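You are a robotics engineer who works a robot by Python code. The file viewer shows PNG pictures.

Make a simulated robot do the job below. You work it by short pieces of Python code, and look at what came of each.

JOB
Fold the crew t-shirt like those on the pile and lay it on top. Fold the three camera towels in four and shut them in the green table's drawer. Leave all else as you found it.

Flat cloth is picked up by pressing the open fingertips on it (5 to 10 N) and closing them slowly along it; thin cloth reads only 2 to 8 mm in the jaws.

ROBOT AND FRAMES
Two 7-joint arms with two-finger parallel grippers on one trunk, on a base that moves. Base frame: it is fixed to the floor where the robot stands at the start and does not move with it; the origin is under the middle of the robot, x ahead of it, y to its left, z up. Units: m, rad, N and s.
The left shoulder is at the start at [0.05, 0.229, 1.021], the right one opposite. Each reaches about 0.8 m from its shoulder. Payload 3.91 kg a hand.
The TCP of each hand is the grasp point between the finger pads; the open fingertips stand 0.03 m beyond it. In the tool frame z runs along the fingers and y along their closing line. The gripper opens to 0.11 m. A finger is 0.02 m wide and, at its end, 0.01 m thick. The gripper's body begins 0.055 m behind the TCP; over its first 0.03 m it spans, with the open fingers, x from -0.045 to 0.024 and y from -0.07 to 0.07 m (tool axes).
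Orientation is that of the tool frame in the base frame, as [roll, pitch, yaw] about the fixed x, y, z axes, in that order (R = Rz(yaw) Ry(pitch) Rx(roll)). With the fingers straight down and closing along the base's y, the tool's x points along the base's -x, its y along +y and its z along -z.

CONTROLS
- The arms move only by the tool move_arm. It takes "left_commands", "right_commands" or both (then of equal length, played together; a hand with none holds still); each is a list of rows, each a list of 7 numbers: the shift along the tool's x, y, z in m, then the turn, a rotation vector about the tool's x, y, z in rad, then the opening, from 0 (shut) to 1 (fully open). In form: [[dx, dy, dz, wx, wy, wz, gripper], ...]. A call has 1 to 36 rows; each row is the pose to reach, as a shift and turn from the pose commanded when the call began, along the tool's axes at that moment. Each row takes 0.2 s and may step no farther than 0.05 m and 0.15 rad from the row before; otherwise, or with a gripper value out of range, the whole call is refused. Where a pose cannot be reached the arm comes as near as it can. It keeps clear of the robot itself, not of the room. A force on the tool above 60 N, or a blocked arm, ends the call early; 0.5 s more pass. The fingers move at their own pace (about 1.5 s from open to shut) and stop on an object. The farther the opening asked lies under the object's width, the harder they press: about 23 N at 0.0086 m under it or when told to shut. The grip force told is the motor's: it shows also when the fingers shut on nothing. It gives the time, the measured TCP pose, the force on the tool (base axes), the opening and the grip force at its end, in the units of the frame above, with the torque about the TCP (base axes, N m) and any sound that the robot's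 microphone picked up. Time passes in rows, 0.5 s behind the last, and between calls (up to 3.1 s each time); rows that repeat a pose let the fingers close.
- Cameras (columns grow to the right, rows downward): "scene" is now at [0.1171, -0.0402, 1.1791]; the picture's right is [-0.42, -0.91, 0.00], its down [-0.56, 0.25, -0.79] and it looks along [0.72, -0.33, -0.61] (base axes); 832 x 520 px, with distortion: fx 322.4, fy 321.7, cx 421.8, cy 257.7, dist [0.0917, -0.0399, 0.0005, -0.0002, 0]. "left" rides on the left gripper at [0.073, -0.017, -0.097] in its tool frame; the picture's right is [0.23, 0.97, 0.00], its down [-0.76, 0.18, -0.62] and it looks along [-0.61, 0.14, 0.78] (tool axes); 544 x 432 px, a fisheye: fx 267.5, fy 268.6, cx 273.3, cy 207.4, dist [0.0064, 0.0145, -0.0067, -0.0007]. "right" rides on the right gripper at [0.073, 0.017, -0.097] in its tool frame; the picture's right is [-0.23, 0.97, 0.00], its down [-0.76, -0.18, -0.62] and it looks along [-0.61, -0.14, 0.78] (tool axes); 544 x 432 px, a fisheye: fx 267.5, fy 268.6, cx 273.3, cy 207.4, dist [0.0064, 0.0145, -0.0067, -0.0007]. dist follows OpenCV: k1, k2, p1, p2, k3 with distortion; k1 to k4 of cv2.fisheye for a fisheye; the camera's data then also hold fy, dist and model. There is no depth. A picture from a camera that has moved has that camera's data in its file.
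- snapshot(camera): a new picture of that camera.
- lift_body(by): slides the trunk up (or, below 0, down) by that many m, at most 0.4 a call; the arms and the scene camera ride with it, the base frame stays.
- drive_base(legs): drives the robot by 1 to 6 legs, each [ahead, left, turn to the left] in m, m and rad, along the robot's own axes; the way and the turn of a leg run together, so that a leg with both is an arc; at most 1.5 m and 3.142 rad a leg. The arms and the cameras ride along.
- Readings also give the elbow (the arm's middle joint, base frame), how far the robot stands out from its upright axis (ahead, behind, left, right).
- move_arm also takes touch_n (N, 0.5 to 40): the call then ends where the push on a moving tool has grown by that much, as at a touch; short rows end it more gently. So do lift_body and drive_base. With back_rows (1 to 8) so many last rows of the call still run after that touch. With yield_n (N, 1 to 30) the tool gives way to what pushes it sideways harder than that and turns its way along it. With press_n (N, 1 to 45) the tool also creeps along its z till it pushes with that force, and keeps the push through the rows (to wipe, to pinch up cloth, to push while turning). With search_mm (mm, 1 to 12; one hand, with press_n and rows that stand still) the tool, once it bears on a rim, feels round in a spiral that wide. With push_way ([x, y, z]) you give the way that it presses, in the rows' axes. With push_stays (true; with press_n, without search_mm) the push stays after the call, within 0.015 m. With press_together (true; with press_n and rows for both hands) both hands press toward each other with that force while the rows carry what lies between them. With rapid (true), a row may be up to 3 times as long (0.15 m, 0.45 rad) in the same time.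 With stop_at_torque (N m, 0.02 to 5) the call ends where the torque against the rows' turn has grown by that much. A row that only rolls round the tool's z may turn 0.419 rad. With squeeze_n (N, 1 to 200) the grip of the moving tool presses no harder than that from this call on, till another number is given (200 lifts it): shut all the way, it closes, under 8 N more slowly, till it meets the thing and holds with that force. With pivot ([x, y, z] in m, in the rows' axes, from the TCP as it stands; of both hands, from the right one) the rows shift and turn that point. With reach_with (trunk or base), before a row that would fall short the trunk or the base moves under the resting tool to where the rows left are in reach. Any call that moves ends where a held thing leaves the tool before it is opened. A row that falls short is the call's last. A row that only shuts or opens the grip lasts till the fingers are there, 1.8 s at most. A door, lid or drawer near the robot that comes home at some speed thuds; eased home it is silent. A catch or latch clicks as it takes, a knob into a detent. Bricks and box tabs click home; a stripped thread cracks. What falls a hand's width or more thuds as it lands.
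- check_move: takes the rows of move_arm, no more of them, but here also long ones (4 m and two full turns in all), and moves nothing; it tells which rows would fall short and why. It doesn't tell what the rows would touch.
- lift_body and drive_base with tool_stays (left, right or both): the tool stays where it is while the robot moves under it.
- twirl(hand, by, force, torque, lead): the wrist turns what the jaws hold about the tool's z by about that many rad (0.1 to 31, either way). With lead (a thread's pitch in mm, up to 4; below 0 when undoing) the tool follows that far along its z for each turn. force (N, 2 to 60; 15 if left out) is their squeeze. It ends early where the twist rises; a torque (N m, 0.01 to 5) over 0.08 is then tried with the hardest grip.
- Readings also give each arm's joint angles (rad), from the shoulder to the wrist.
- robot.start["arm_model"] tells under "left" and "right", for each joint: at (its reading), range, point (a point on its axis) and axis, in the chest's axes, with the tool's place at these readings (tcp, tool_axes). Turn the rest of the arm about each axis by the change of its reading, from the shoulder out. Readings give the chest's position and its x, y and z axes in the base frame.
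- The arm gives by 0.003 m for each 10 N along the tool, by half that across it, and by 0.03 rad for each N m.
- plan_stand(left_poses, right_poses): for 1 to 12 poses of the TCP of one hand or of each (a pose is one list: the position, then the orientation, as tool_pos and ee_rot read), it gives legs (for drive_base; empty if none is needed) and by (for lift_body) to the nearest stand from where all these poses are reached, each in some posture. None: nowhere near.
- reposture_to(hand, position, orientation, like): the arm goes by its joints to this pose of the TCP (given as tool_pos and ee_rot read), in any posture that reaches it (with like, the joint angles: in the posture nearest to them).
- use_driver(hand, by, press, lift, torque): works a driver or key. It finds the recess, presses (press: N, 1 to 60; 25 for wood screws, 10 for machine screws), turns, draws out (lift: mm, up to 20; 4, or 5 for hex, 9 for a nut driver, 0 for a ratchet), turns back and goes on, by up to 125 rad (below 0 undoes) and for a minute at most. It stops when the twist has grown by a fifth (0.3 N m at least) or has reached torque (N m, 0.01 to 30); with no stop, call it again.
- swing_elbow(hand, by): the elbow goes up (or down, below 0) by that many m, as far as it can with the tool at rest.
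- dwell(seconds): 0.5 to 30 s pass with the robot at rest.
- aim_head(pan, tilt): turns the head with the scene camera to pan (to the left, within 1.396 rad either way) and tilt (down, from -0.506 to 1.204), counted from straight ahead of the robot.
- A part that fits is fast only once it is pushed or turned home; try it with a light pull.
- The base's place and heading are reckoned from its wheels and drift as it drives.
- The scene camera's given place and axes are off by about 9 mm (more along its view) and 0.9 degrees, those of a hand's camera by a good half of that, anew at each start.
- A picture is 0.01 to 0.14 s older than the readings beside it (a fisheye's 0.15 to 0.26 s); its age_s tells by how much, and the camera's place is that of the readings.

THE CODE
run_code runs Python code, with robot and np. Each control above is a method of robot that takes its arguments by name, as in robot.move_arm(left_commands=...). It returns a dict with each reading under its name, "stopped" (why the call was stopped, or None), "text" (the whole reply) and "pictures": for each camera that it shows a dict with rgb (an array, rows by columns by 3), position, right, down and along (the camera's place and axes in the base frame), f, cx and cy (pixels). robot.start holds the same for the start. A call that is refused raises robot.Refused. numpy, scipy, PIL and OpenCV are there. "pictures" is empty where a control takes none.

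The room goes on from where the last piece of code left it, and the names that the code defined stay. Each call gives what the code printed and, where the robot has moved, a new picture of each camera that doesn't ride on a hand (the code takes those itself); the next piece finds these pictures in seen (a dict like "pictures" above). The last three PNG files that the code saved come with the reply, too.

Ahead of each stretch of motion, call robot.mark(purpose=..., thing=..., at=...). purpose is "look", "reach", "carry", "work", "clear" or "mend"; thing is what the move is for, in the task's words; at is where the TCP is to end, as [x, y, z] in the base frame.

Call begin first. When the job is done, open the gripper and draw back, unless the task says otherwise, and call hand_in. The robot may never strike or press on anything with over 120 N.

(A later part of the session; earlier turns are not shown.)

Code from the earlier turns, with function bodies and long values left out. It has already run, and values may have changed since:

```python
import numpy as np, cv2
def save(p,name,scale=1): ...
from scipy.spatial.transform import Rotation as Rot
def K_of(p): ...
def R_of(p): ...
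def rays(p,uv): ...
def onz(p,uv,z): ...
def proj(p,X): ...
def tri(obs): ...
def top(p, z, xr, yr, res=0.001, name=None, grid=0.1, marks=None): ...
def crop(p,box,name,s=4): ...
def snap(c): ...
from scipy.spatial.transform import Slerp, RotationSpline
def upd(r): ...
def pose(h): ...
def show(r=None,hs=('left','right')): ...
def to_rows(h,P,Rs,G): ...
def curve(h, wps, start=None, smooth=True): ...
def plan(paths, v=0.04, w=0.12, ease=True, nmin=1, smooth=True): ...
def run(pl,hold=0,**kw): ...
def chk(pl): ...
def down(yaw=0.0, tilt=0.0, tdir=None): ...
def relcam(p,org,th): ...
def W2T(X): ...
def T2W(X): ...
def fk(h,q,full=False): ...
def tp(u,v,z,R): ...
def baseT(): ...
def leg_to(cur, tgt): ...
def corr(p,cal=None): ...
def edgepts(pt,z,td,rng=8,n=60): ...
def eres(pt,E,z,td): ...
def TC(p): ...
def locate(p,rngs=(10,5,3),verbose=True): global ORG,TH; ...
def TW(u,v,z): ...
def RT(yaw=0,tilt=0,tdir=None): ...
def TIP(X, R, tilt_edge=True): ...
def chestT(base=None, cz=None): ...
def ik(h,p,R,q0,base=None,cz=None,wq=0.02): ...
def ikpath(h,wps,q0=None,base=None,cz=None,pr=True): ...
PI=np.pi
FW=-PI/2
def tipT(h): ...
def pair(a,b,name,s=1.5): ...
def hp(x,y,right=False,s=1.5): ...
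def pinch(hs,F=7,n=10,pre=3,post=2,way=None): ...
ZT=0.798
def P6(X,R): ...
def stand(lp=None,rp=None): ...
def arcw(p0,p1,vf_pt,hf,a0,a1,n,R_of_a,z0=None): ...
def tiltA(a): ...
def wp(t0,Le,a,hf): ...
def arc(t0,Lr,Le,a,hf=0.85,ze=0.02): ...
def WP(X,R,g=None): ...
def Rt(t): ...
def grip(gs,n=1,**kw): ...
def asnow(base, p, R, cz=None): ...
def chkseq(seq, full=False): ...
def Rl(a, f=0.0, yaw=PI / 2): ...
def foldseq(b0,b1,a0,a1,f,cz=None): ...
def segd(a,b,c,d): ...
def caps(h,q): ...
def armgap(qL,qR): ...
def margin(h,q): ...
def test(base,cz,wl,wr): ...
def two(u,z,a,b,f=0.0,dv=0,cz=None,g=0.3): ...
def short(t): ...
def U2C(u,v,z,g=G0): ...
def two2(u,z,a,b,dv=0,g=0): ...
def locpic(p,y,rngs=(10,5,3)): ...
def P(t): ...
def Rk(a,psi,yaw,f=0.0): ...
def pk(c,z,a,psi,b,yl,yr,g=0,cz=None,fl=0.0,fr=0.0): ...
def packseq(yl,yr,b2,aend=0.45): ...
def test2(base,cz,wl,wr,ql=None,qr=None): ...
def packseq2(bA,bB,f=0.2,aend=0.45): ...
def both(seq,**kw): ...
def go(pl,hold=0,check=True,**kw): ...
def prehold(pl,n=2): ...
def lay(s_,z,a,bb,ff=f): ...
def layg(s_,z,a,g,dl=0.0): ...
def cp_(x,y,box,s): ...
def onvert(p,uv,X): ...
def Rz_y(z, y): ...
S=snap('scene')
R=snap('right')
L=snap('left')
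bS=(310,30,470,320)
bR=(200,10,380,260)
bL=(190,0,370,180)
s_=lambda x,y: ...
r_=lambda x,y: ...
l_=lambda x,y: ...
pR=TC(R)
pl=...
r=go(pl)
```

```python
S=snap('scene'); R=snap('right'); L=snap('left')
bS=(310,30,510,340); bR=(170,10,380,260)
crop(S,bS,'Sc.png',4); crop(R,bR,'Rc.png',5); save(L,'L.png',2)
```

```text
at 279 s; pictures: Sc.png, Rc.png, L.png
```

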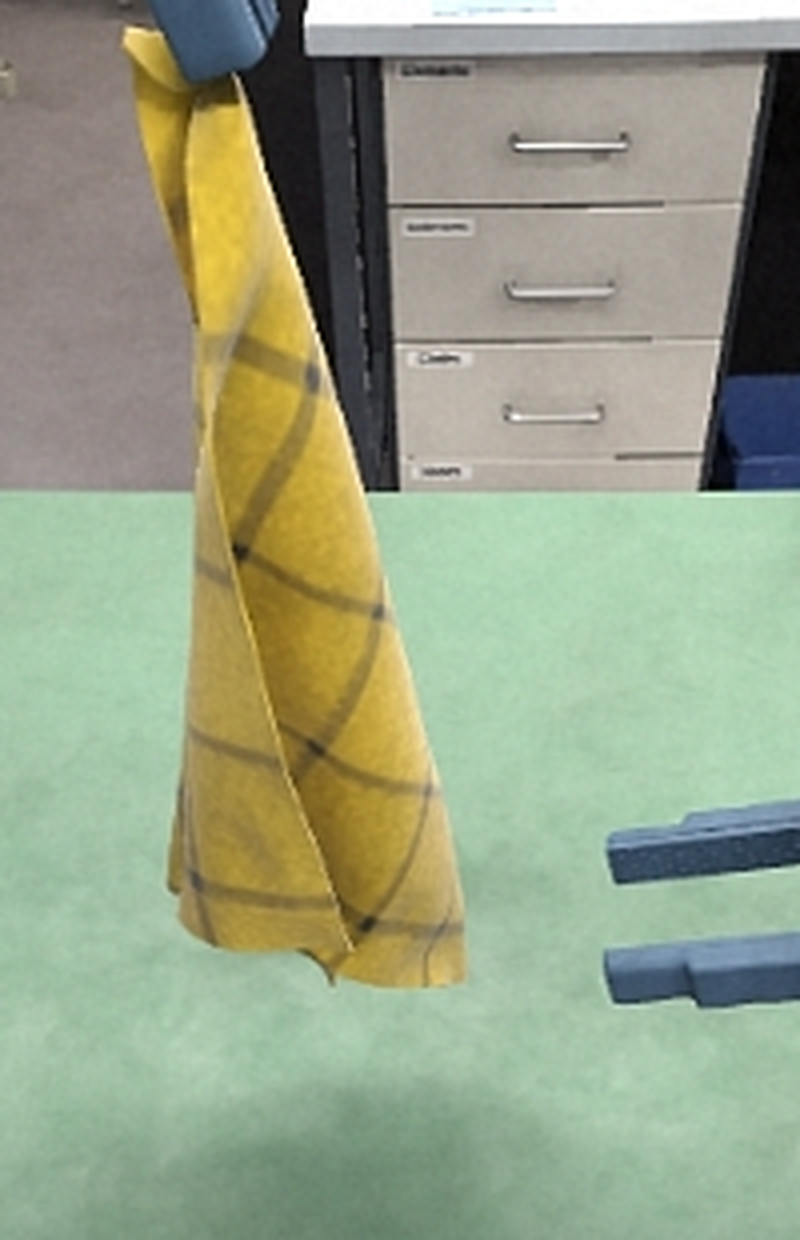

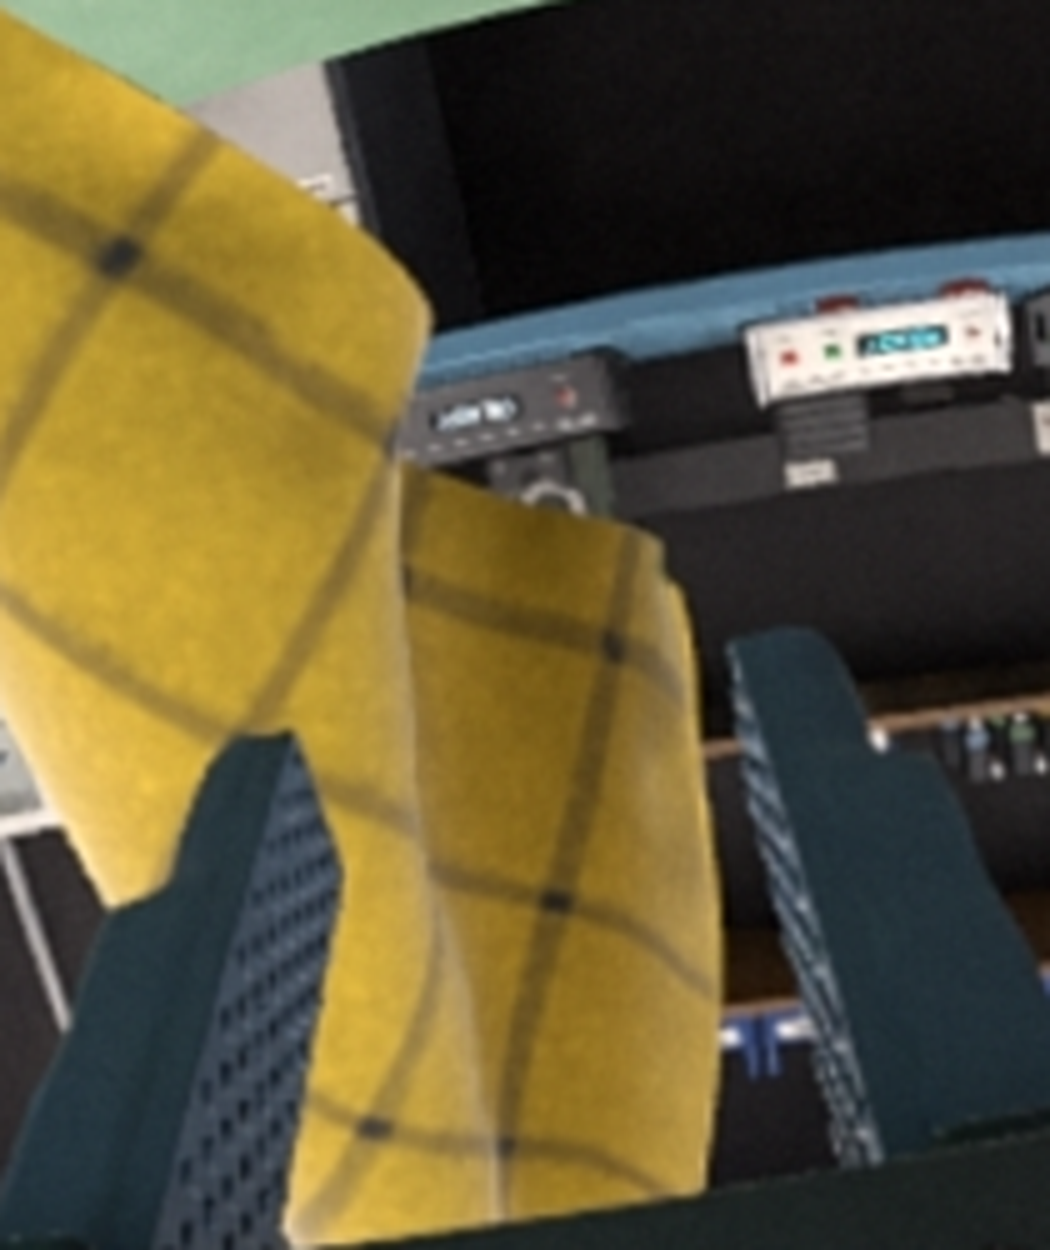

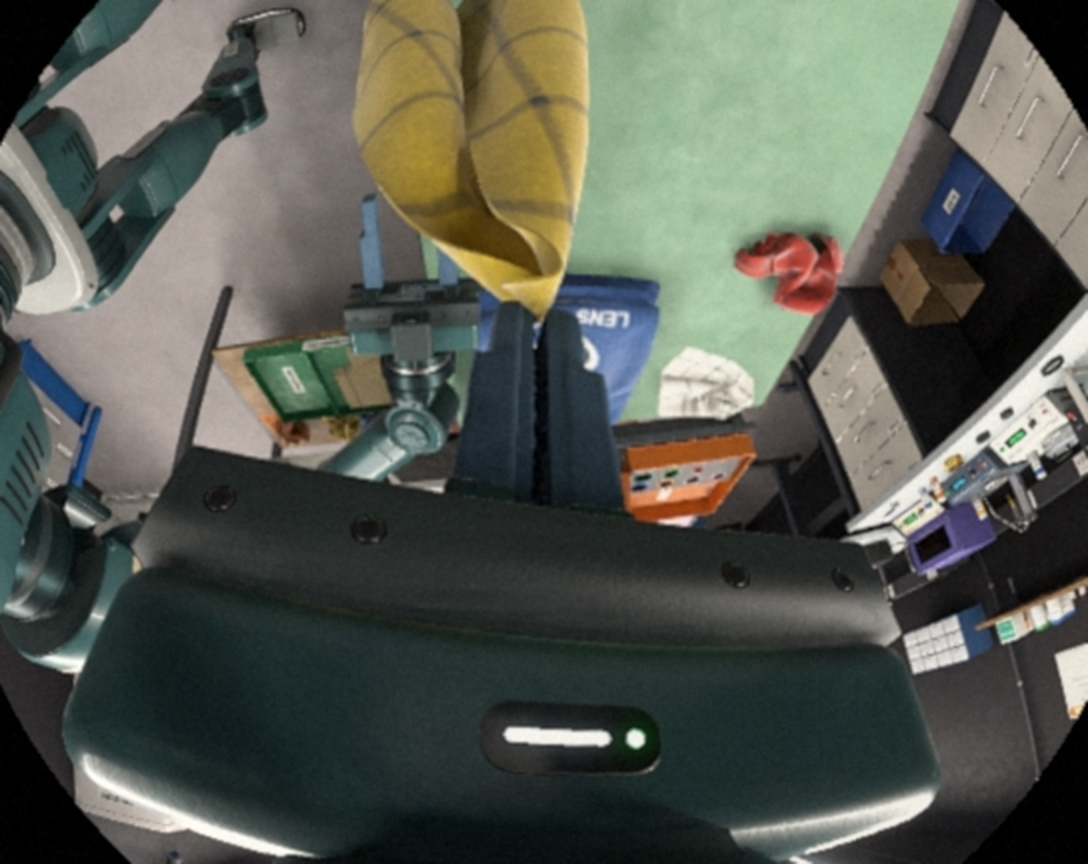

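```python
S0,R0=S,R
S=snap('scene'); R=snap('right')
print(np.abs(S['rgb'].astype(int)-S0['rgb'])[150:290,345:440].mean(), np.abs(S['rgb'].astype(int)-S0['rgb'])[150:290,245:340].mean())
s_=lambda x,y:(TC(S),cp_(x,y,bS,4)); r_=lambda x,y:(TC(R),cp_(x,y,bR,5))
for n,o in {'C2':[s_(353,950),r_(685,595)],'C2b':[s_(353,950),r_(665,545)],'e4':[s_(335,903),r_(700,720)],'e3':[s_(283,768),r_(715,1000)],'e3b':[s_(283,768),r_(690,1190)],'dot':[s_(195,883),r_(615,645)],'dot2':[s_(367,925),r_(395,445)],'dot3':[s_(315,747),r_(375,1130)],'lb':[s_(215,945),r_(630,530)]}.items():
    X,e=tri(o); print(n,X.round(3),np.round(e,4))
print(tipT('right'), proj(TC(S),[tipT('right')]))
bR2=(280,100,340,260); crop(R,bR2,'Rc.png',8); crop(S,(345,200,445,290),'Sc.png',10)
```

```text
2.0393734335839597 2.0229824561403507
C2 [ 0.016 -0.38   1.024] [0.0031 0.0031]
C2b [ 0.02  -0.379  1.016] [0.0053 0.0053]
e4 [ 0.018 -0.375  1.047] [0.0033 0.0033]
e3 [ 0.025 -0.362  1.107] [0.0023 0.0023]
e3b [ 0.024 -0.373  1.129] [0.015 0.015]
dot [ 0.036 -0.322  1.039] [0.0026 0.0026]
dot2 [ 0.059 -0.381  0.988] [0.0027 0.0027]
dot3 [ 0.077 -0.38   1.097] [0.0217 0.0217]
lb [ 0.027 -0.327  1.014] [0.0023 0.0023]
[ 0.03039128 -0.47045864  1.02963061] [[459.33411344 259.66783469]]
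at 279 s; pictures: Rc.png, Sc.png
```

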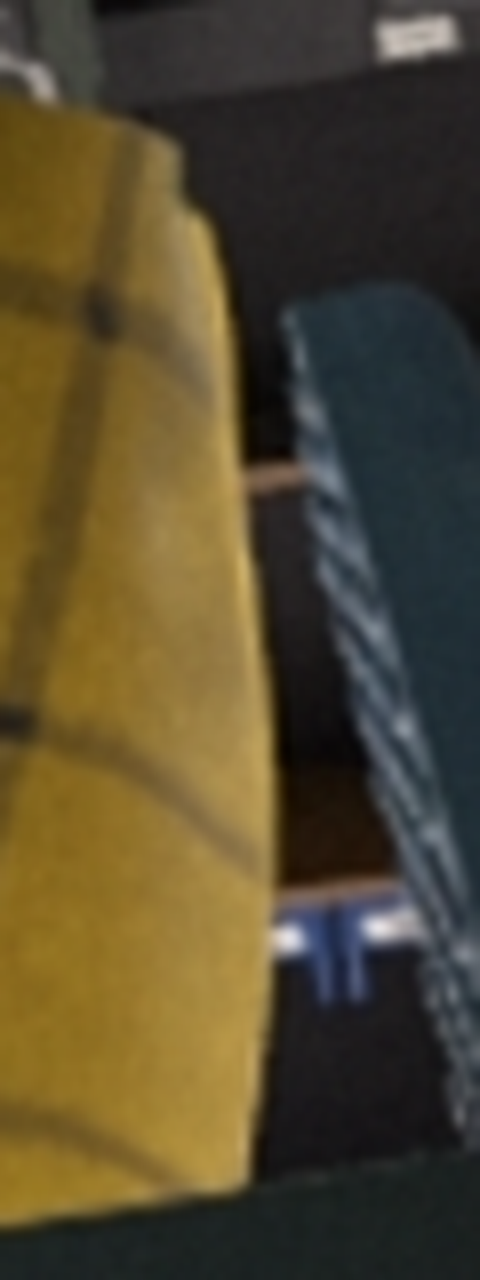

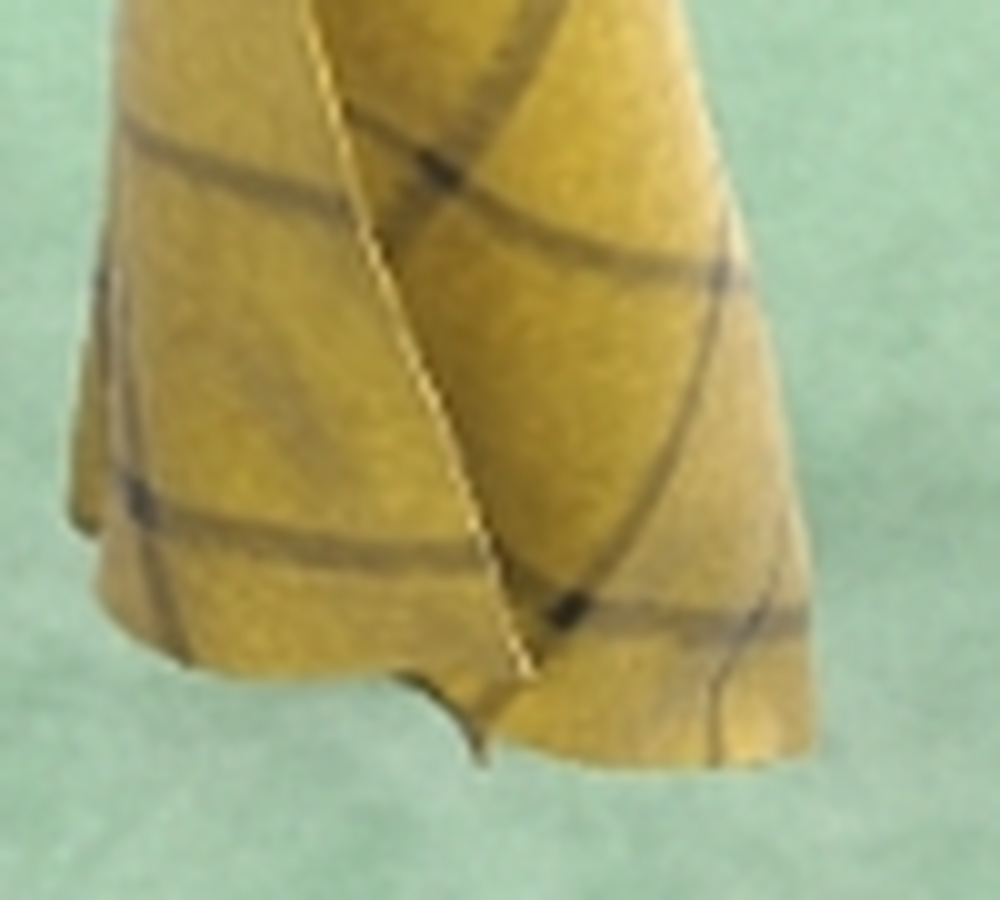

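```python
Rr=RT(PI/2-0.12,1.3,PI/2-0.12)
pl=plan({'right':[WP([0.014,-0.41,1.046],Rr,0.33),WP([0.021,-0.350,1.034],Rr,0.30)]},v=0.025)
robot.mark(purpose='reach',thing='yellow camera towel, second corner',at=[float(a) for a in pl['right'][0][-1]])
r=go(pl)
R=snap('right'); S=snap('scene')
crop(R,(190,60,380,260),'Rc.png',5); crop(S,(345,200,465,300),'Sc.png',8); show(r,['right'])
```

```text
t 280.5 stopped: None base [0.2961, 0.1629, -0.127] chest [0.2964, 0.1609, 1.2605]
  right [0.7254, 0.1558, 1.0431] [-3.133, 1.302, -1.822] F [0.3, -0.2, -0.1] gap 0.0345 gf 0.1 q [0.855, 0.613, -1.229, 1.836, 1.796, -0.454, -0.843]
at 281 s; pictures: scene, Rc.png, Sc.png
```

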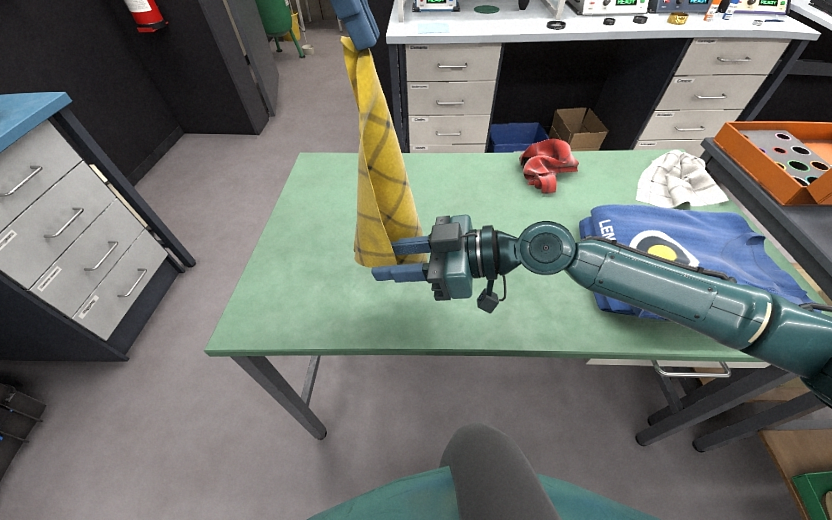

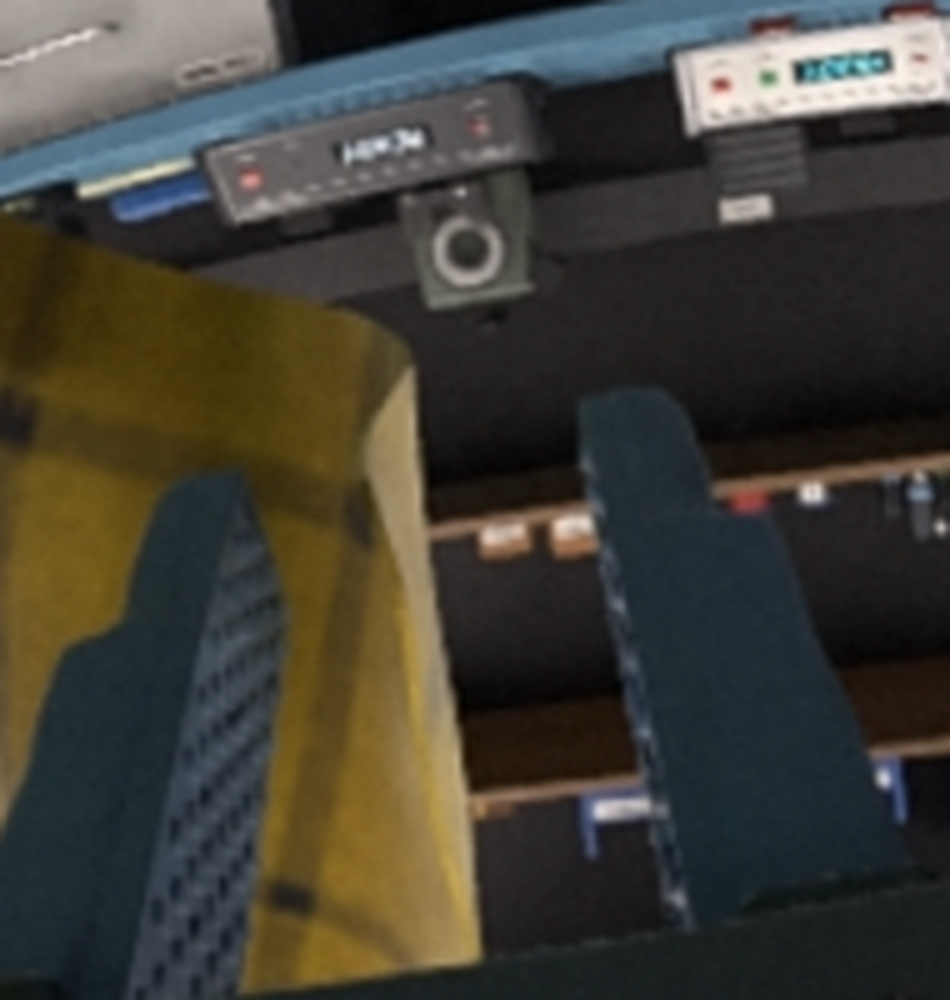

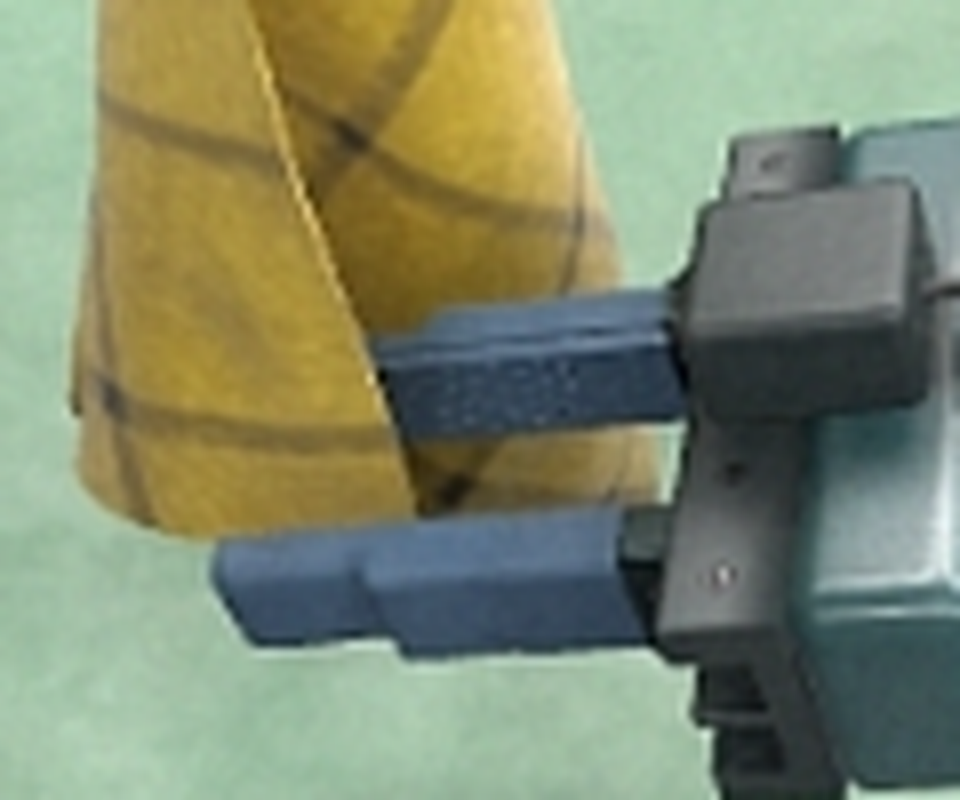

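```python
r=grip({'right':0.0}); show(r,['right'])
pL0=tipT('left'); pR0=tipT('right')
pL1=np.array([0.10,-0.28,1.22]); d0=pR0-pL0; d1=np.array([0,-0.252,0]); 
wl=[];wr=[]
RL0,RR0=pose('left')[1],pose('right')[1]
sl=Slerp([0,1],Rot.concatenate([RL0,RT(-0.7,0.3,-0.7)])); sr=Slerp([0,1],Rot.concatenate([RR0,RT(PI/2,0.2,PI/2-0.6)]))
for t in np.linspace(0,1,5)[1:]:
    d=(1-t)*d0+t*d1; d*= (0.248 if t<1 else 0.252)/np.linalg.norm(d)
    pl_=pL0+(pL1-pL0)*t
    wl.append(WP(pl_,sl(t),0)); wr.append(WP(pl_+d,sr(t),0))
pl=plan({'left':wl,'right':wr},v=0.03,w=0.11); print(len(pl['left'][0]),chk(pl))
if r['right_finger_gap']>0.0008:
    robot.mark(purpose='work',thing='yellow camera towel: spread it',at=[float(a) for a in pl['right'][0][-1]])
    r=go(pl); show(r)
```

```text
t 281.9 stopped: None base [0.2961, 0.1629, -0.127] chest [0.2964, 0.1609, 1.2605]
  right [0.7254, 0.1553, 1.0427] [-3.131, 1.302, -1.821] F [0.3, -0.1, -0.2] gap 0.002 gf 22.7 q [0.853, 0.613, -1.227, 1.836, 1.796, -0.454, -0.845]
13 every row is in reach
t 285.0 stopped: None base [0.2961, 0.1628, -0.127] chest [0.2961, 0.1608, 1.2608]
  left [0.8138, 0.2477, 1.2483] [-3.141, 0.309, 2.306] F [0.1, -2.4, 0.1] gap 0.0018 gf 17.3 q [1.791, 0.709, -1.332, 1.651, 1.691, -1.635, 0.278]
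  right [0.7828, -0.0122, 1.2486] [-3.028, 0.168, -1.693] F [0.1, 2.3, -0.4] gap 0.002 gf 23.1 q [1.817, 0.527, -1.37, 1.487, 1.759, -1.705, -0.559]
at 285 s; pictures: scene
```

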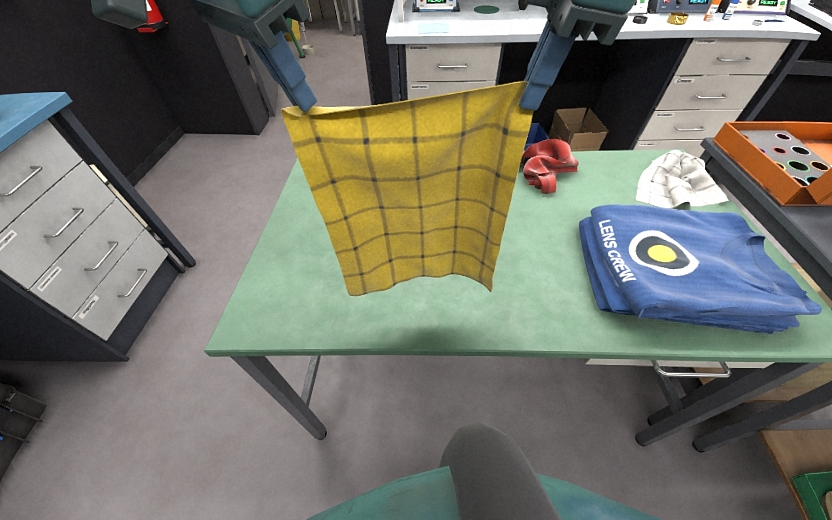

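```python
S=snap('scene'); R=snap('right'); L=snap('left')
bS=(260,60,560,320); crop(S,bS,'Sc.png',4); save(R,'R.png',2); save(L,'L.png',2)
print(tipT('left'),tipT('right'))
```

```text
[ 0.10029205 -0.28096697  1.21972086] [ 0.10056931 -0.53175304  1.21921298]
at 288 s; pictures: Sc.png, R.png, L.png
```

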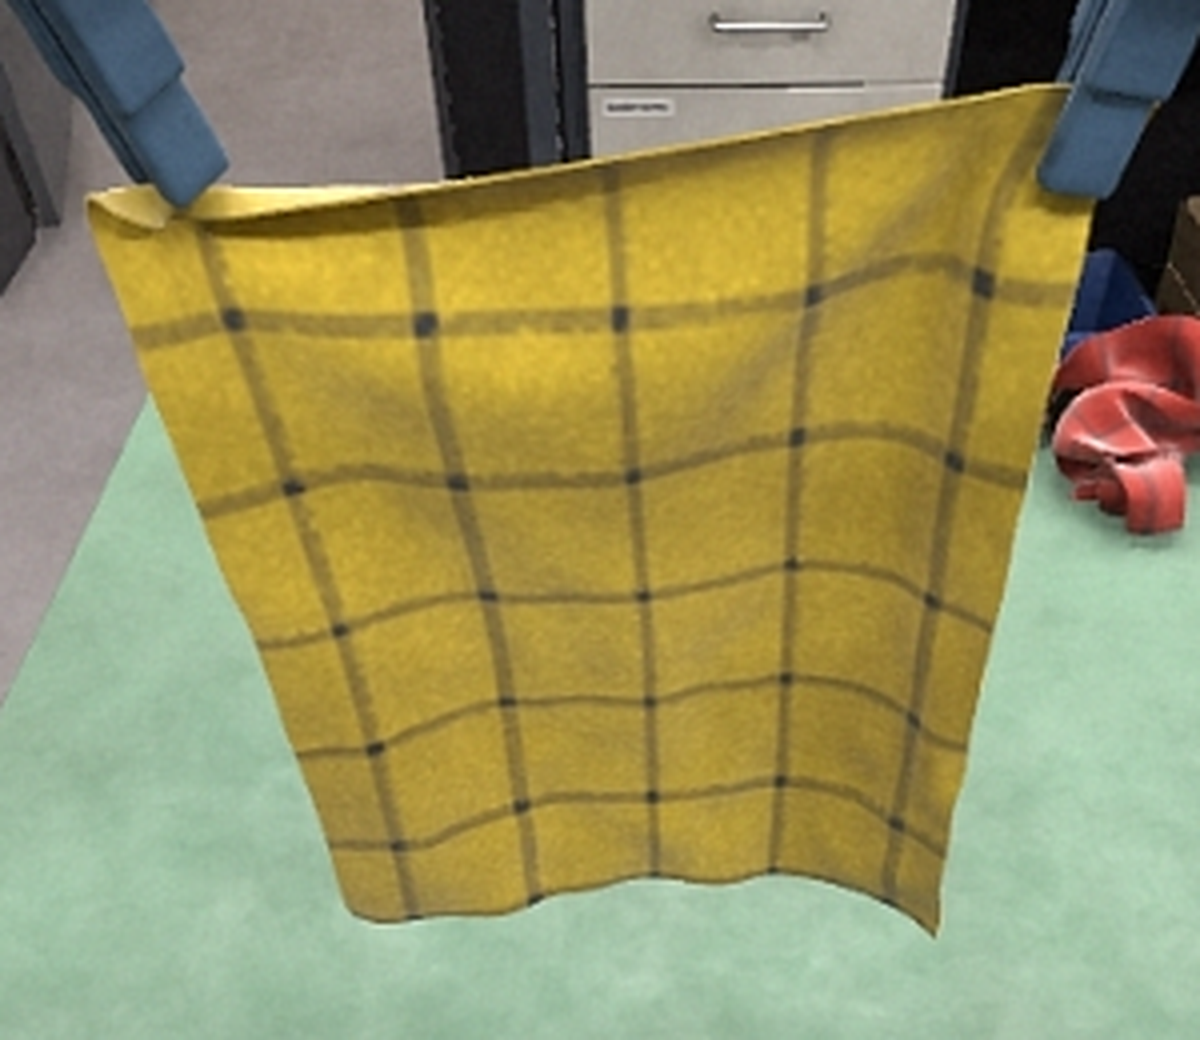

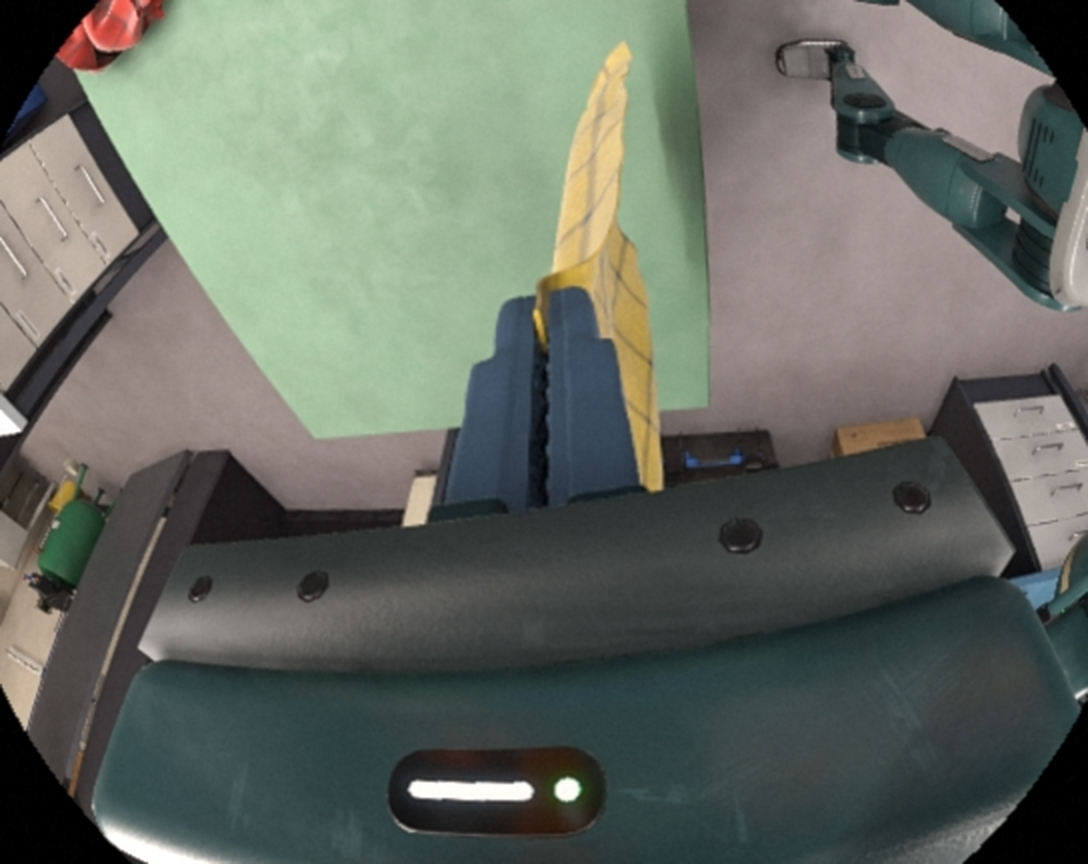

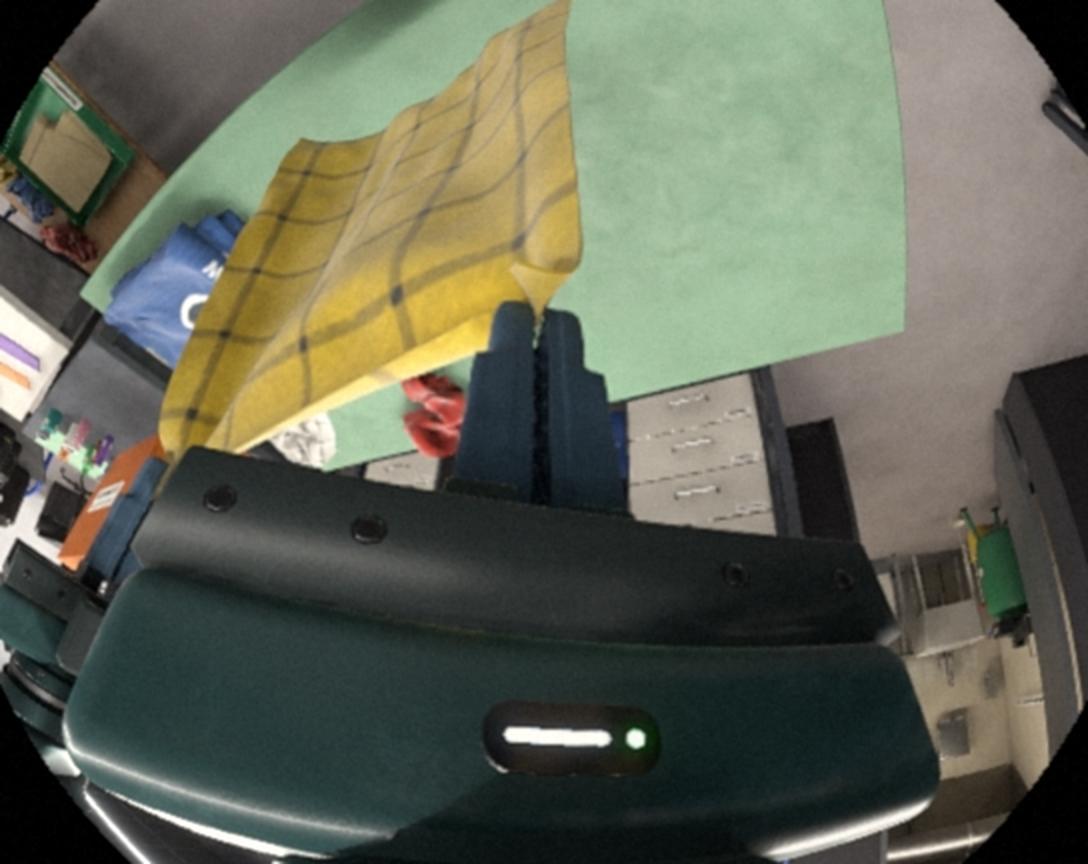

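```python
s_=lambda x,y:(TC(S),cp_(x,y,bS,4)); l_=lambda x,y:(TC(L),((x+.5)/2-.5,(y+.5)/2-.5)); r_=lambda x,y:(TC(R),((x+.5)/2-.5,(y+.5)/2-.5))
for n,o in {'d11':[s_(233,319),l_(519,243)],'d12':[s_(425,323),l_(397,295)],'d13':[s_(620,318),l_(305,344)],'d15':[s_(983,285),l_(191,414)],'d25':[s_(955,461),l_(224,334)],'d35':[s_(932,600),l_(259,271)],'d45':[s_(915,719),l_(284,218)],'d55':[s_(897,824),l_(305,173)],'C3':[s_(936,937),l_(301,138),r_(626,42)],'C4':[s_(350,912),l_(569,-2)]}.items():
    X,e=tri(o); print(n,X.round(3),np.round(e,4))
for uv in [(88,200),(135,340),(205,515),(258,645),(297,755),(333,845),(350,912),(1095,195),(1072,85),(1072,290),(1025,480),(990,632),(966,748),(946,860)]:
    d=rays(TC(S),[cp_(*uv,bS,4)])[0]; o=TC(S)['position']; print(uv,(o+d*(0.095-o[0])/d[0]).round(3))
```

```text
d11 [ 0.091 -0.289  1.183] [0.0002 0.0002]
d12 [ 0.095 -0.346  1.179] [0.0015 0.0015]
d13 [ 0.099 -0.406  1.178] [0.002 0.002]
d15 [ 0.1   -0.517  1.187] [0.0022 0.0022]
d25 [ 0.097 -0.519  1.127] [0.0019 0.0019]
d35 [ 0.097 -0.521  1.066] [0.0016 0.0016]
d45 [ 0.091 -0.522  1.008] [0.0013 0.0013]
d55 [ 0.083 -0.522  0.951] [0.0005 0.0005]
C3 [ 0.062 -0.546  0.893] [0.0016 0.0025 0.0037]
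C4 [ 0.076 -0.275  0.896] [0.002 0.002]
(88, 200) [ 0.095 -0.257  1.217]
(135, 340) [ 0.095 -0.256  1.174]
(205, 515) [ 0.095 -0.259  1.108]
(258, 645) [ 0.095 -0.263  1.046]
(297, 755) [ 0.095 -0.264  0.982]
(333, 845) [ 0.095 -0.267  0.92 ]
(350, 912) [ 0.095 -0.265  0.867]
(1095, 195) [ 0.095 -0.542  1.218]
(1072, 85) [ 0.095 -0.528  1.247]
(1072, 290) [ 0.095 -0.543  1.19 ]
(1025, 480) [ 0.095 -0.544  1.123]
(990, 632) [ 0.095 -0.545  1.054]
(966, 748) [ 0.095 -0.548  0.988]
(946, 860) [ 0.095 -0.552  0.911]
at 288 s; pictures: none, as the robot has not moved
```

```python
print(FW, onz(TC(S),[(480,425)],ZT), baseT())
```

```text
-1.5707963267948966 [[-0.13035928 -0.51123772  0.798     ]] [-0.40844454 -0.42815002  0.00657098]
at 288 s; pictures: none, as the robot has not moved
```

```python
def RRd(a,inw=0.15): return Rz_y([np.sin(a),inw,-np.cos(a)],[-1,0,0])
def RLd(a,inw=0.15): return Rz_y([np.sin(a),-inw,-np.cos(a)],[1,0,0])
vL,vR=0.018,-0.229
for b in [(-0.30,-0.20,0),(-0.30,-0.27,0),(-0.33,-0.24,0),(-0.30,-0.15,-0.15)]:
  for cz in (1.26,1.15):
    seq=[(b,cz,WP([u,vL,z],RT(-0.7,t,-0.6),0),WP([u,vR,z],RRd(a),0)) for u,z,a,t in [(0.12,1.20,0.15,0.3),(0.09,1.135,0.1,0.25),(0.18,1.03,0.0,0.2),(0.28,0.945,0.0,0.2),(0.18,0.91,0.45,0.35),(0.10,0.825,0.9,0.4)]]
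    t1=chkseq(seq)
    seq=[(b,cz,WP([0.15,v,z],RT(0,l,-PI/2),0),None) for v,z,l in [(0.08,0.83,1.1),(0.012,0.80,1.1),(-0.03,0.88,0.6),(-0.12,0.90,0.0),(-0.22,0.83,-0.6),(-0.28,0.84,-0.6)]]
    print(b,cz,short(t1),'//',short(chkseq(seq)))
```

```text
(-0.3, -0.2, 0) 1.26 every row is in reach // left : row 6 (row 6: joint 2 at its end (1 is at the shoulder)
(-0.3, -0.2, 0) 1.15 every row is in reach // left : row 6 (row 6: joint 2 at its end (1 is at the shoulder)
(-0.3, -0.27, 0) 1.26 every row is in reach // every row is in reach
(-0.3, -0.27, 0) 1.15 every row is in reach // every row is in reach
(-0.33, -0.24, 0) 1.26 every row is in reach // left : row 6 (row 6: the arm would meet the robot's body
(-0.33, -0.24, 0) 1.15 every row is in reach // left : row 6 (row 6: joint 2 at its end (1 is at the shoulder)
(-0.3, -0.15, -0.15) 1.26 every row is in reach // left : row 6 (row 6: joint 2 at its end (1 is at the shoulder)
(-0.3, -0.15, -0.15) 1.15 every row is in reach // left : row 6 (row 6: joint 2 at its end (1 is at the shoulder)
at 288 s; pictures: scene
```

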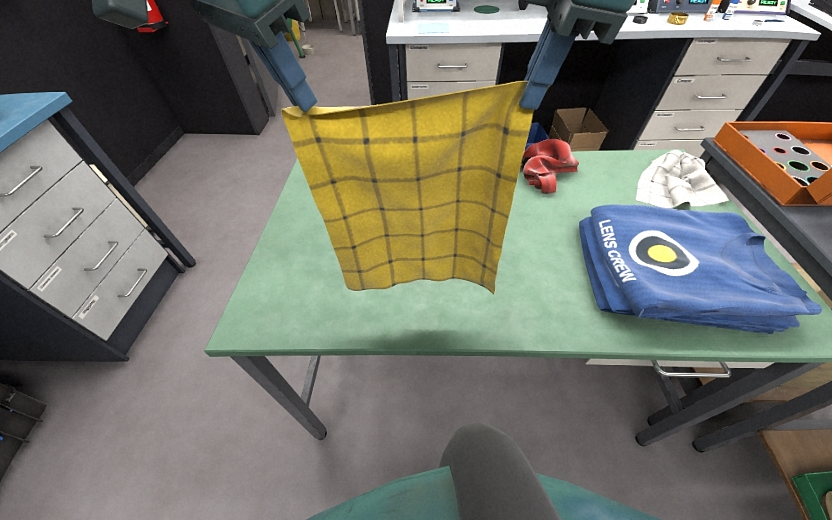

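```python
robot.mark(purpose='carry',thing='yellow camera towel',at=[float(a) for a in T2W([0.10,-0.105,1.19])])
r=upd(robot.drive_base(legs=[leg_to(baseT(),(-0.30,-0.27,0))])); print(r['stopped'])
S=snap('scene'); locate(S)
pl=plan({'left':[WP([0.10,vL,1.15],RT(-0.7,0.25,-0.6),0)],'right':[WP([0.10,vR,1.15],RRd(0.1),0)]},v=0.02)
r=go(pl); show(r)
```

```text
None
edges [38, 17, 2, 37] res 0.24 baseT [-0.303 -0.273  0.002] -> [-0.303 -0.273 -0.002]
t 293.0 stopped: None base [0.4213, 0.3026, -0.132] chest [0.4226, 0.3017, 1.2611]
  left [0.8523, 0.5423, 1.18] [3.112, 0.249, 2.309] F [0.0, -1.4, 0.0] gap 0.0018 gf 17.8 q [1.646, 1.3, -1.288, 2.115, 1.71, -1.62, 0.141]
  right [0.8222, 0.2881, 1.1796] [-3.042, 0.156, -1.7] F [0.1, 0.9, -0.2] gap 0.002 gf 22.5 q [1.752, 0.246, -1.431, 1.758, 1.686, -1.557, -0.035]
at 293 s; pictures: scene
```

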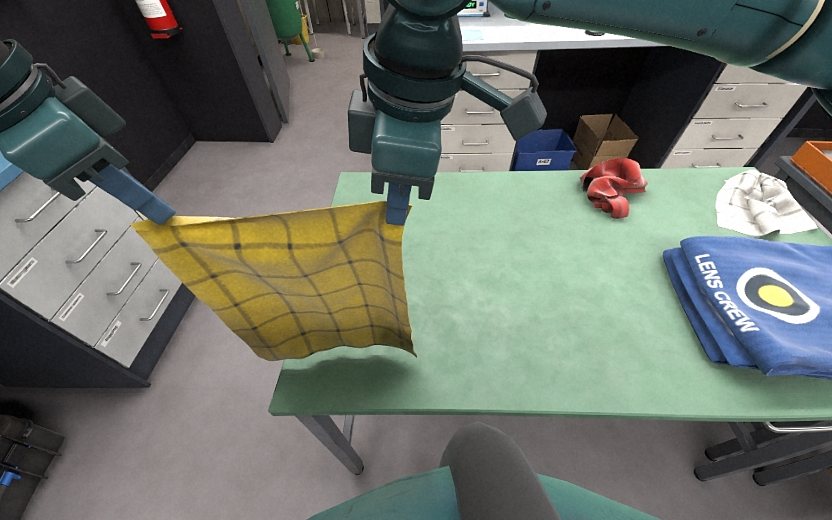

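```python
path=[(0.115,1.125,0.1,0.25),(0.155,1.09,0.05,0.22),(0.215,1.035,0.0,0.2),(0.30,0.945,0.0,0.2)]
pl=plan({'left':[WP([u,vL,z],RT(-0.7,t,-0.6),0) for u,z,a,t in path],'right':[WP([u,vR,z],RRd(a),0) for u,z,a,t in path]},v=0.022)
robot.mark(purpose='work',thing='yellow camera towel: first fold',at=[float(a) for a in pl['right'][0][-1]])
r=go(pl); show(r)
S=snap('scene'); L=snap('left'); R=snap('right')
top(TC(S),0.801,(-0.02,0.42),(-0.34,0.12),0.0005,'T.png',0.05); pair(L,R,'P.png')
```

```text
t 296.4 stopped: None base [0.4212, 0.3026, -0.132] chest [0.4227, 0.3016, 1.2602]
  left [1.0522, 0.5155, 0.9734] [3.124, 0.196, 2.306] F [-0.2, -0.4, 0.1] gap 0.0018 gf 17.4 q [1.337, 0.733, -1.494, 1.157, 1.48, -1.236, -0.283]
  right [1.0243, 0.2618, 0.9753] [-3.138, 0.143, -1.705] F [0.2, 0.8, 0.2] gap 0.002 gf 22.8 q [1.393, -0.269, -1.545, 0.283, 1.574, -1.349, -1.033]
at 296 s; pictures: scene, T.png, P.png
```

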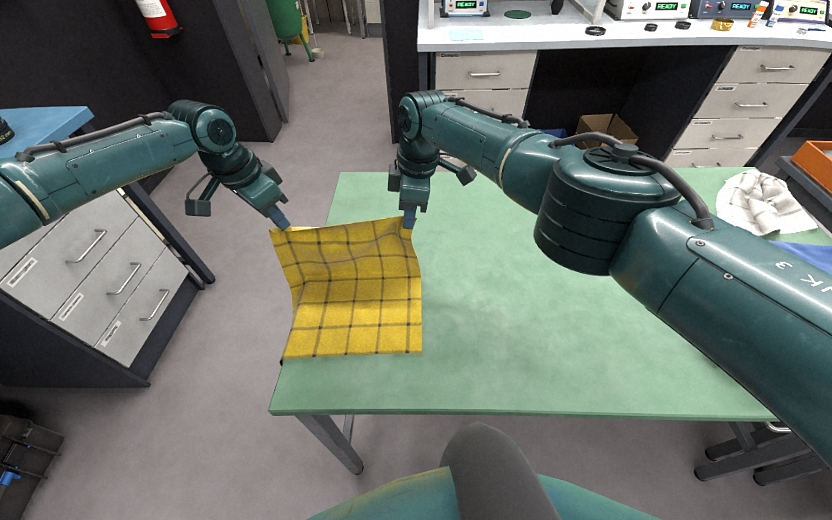

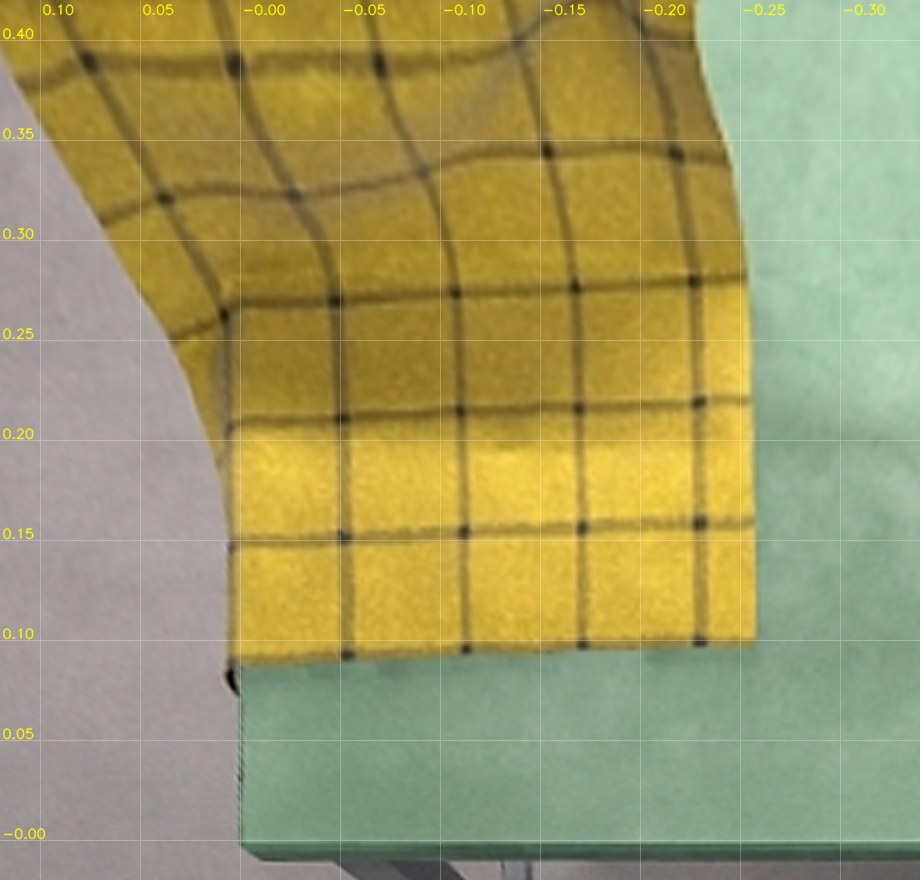

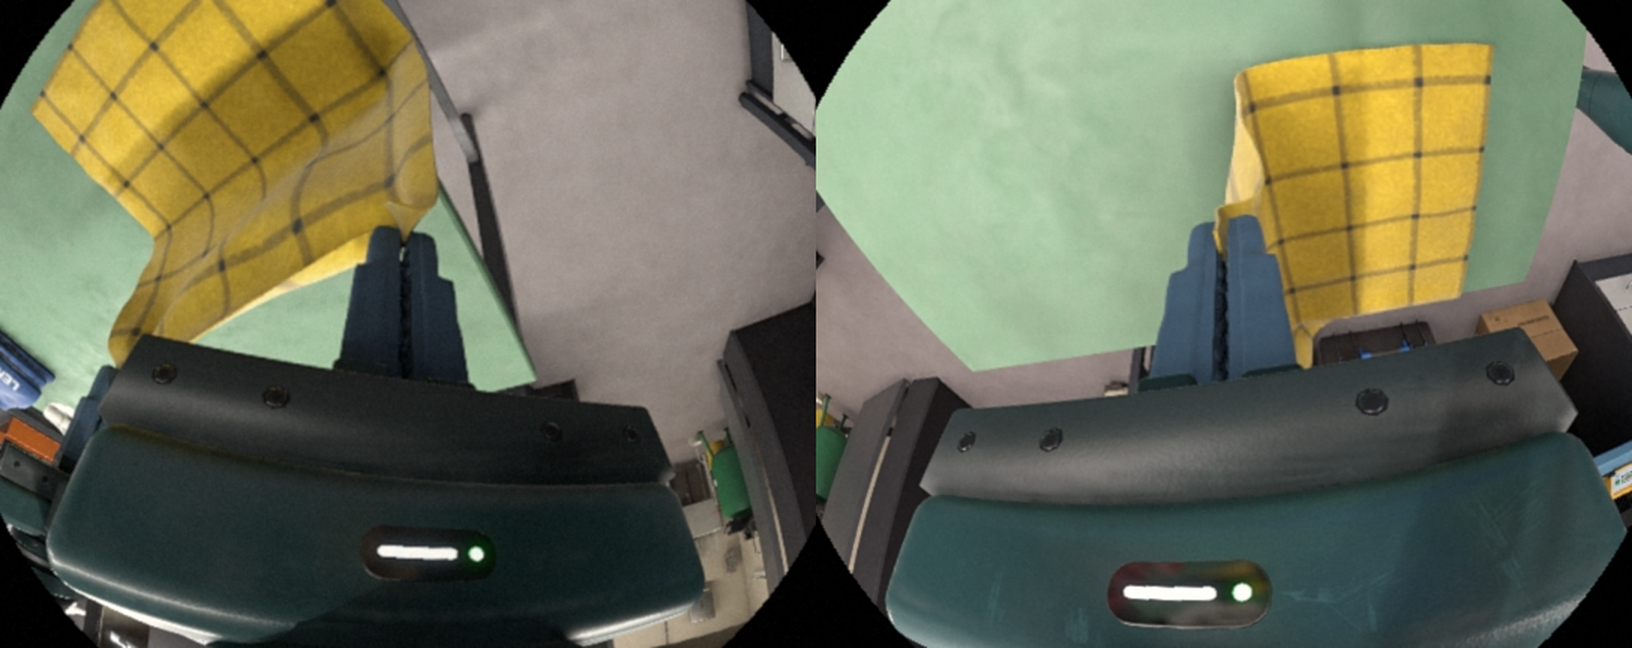

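```python
path=[(0.25,0.928,0.25,0.25,0.3),(0.195,0.892,0.5,0.3,0.7),(0.152,0.85,0.75,0.35,1),(0.126,0.820,0.9,0.4,1)]
pl=plan({'left':[WP([u-0.012*k,vL-0.014*k,z-0.004*k],RT(-0.7,t,-0.6),0) for u,z,a,t,k in path],'right':[WP([u,vR-0.014*k,z],RRd(a,0.15-0.1*k),0) for u,z,a,t,k in path]},v=0.02,w=0.1)
robot.mark(purpose='work',thing='yellow camera towel: first fold',at=[float(a) for a in pl['right'][0][-1]])
r=go(pl); show(r)
S=snap('scene'); L=snap('left'); R=snap('right')
top(TC(S),0.803,(-0.02,0.42),(-0.34,0.12),0.0005,'T.png',0.05); pair(L,R,'P.png')
```

```text
t 300.4 stopped: None base [0.4213, 0.3026, -0.132] chest [0.4226, 0.3017, 1.2611]
  left [0.8626, 0.5286, 0.8437] [3.098, 0.4, 2.304] F [0.5, 0.0, 0.0] gap 0.0018 gf 17.9 q [0.951, 1.162, -1.655, 1.874, 0.923, -0.66, 0.271]
  right [0.8273, 0.2768, 0.8395] [-2.246, 0.086, -1.693] F [0.2, -0.1, 0.0] gap 0.002 gf 23.0 q [1.121, 0.054, -2.178, 1.656, 0.119, -1.436, 0.667]
at 300 s; pictures: scene, T.png, P.png
```

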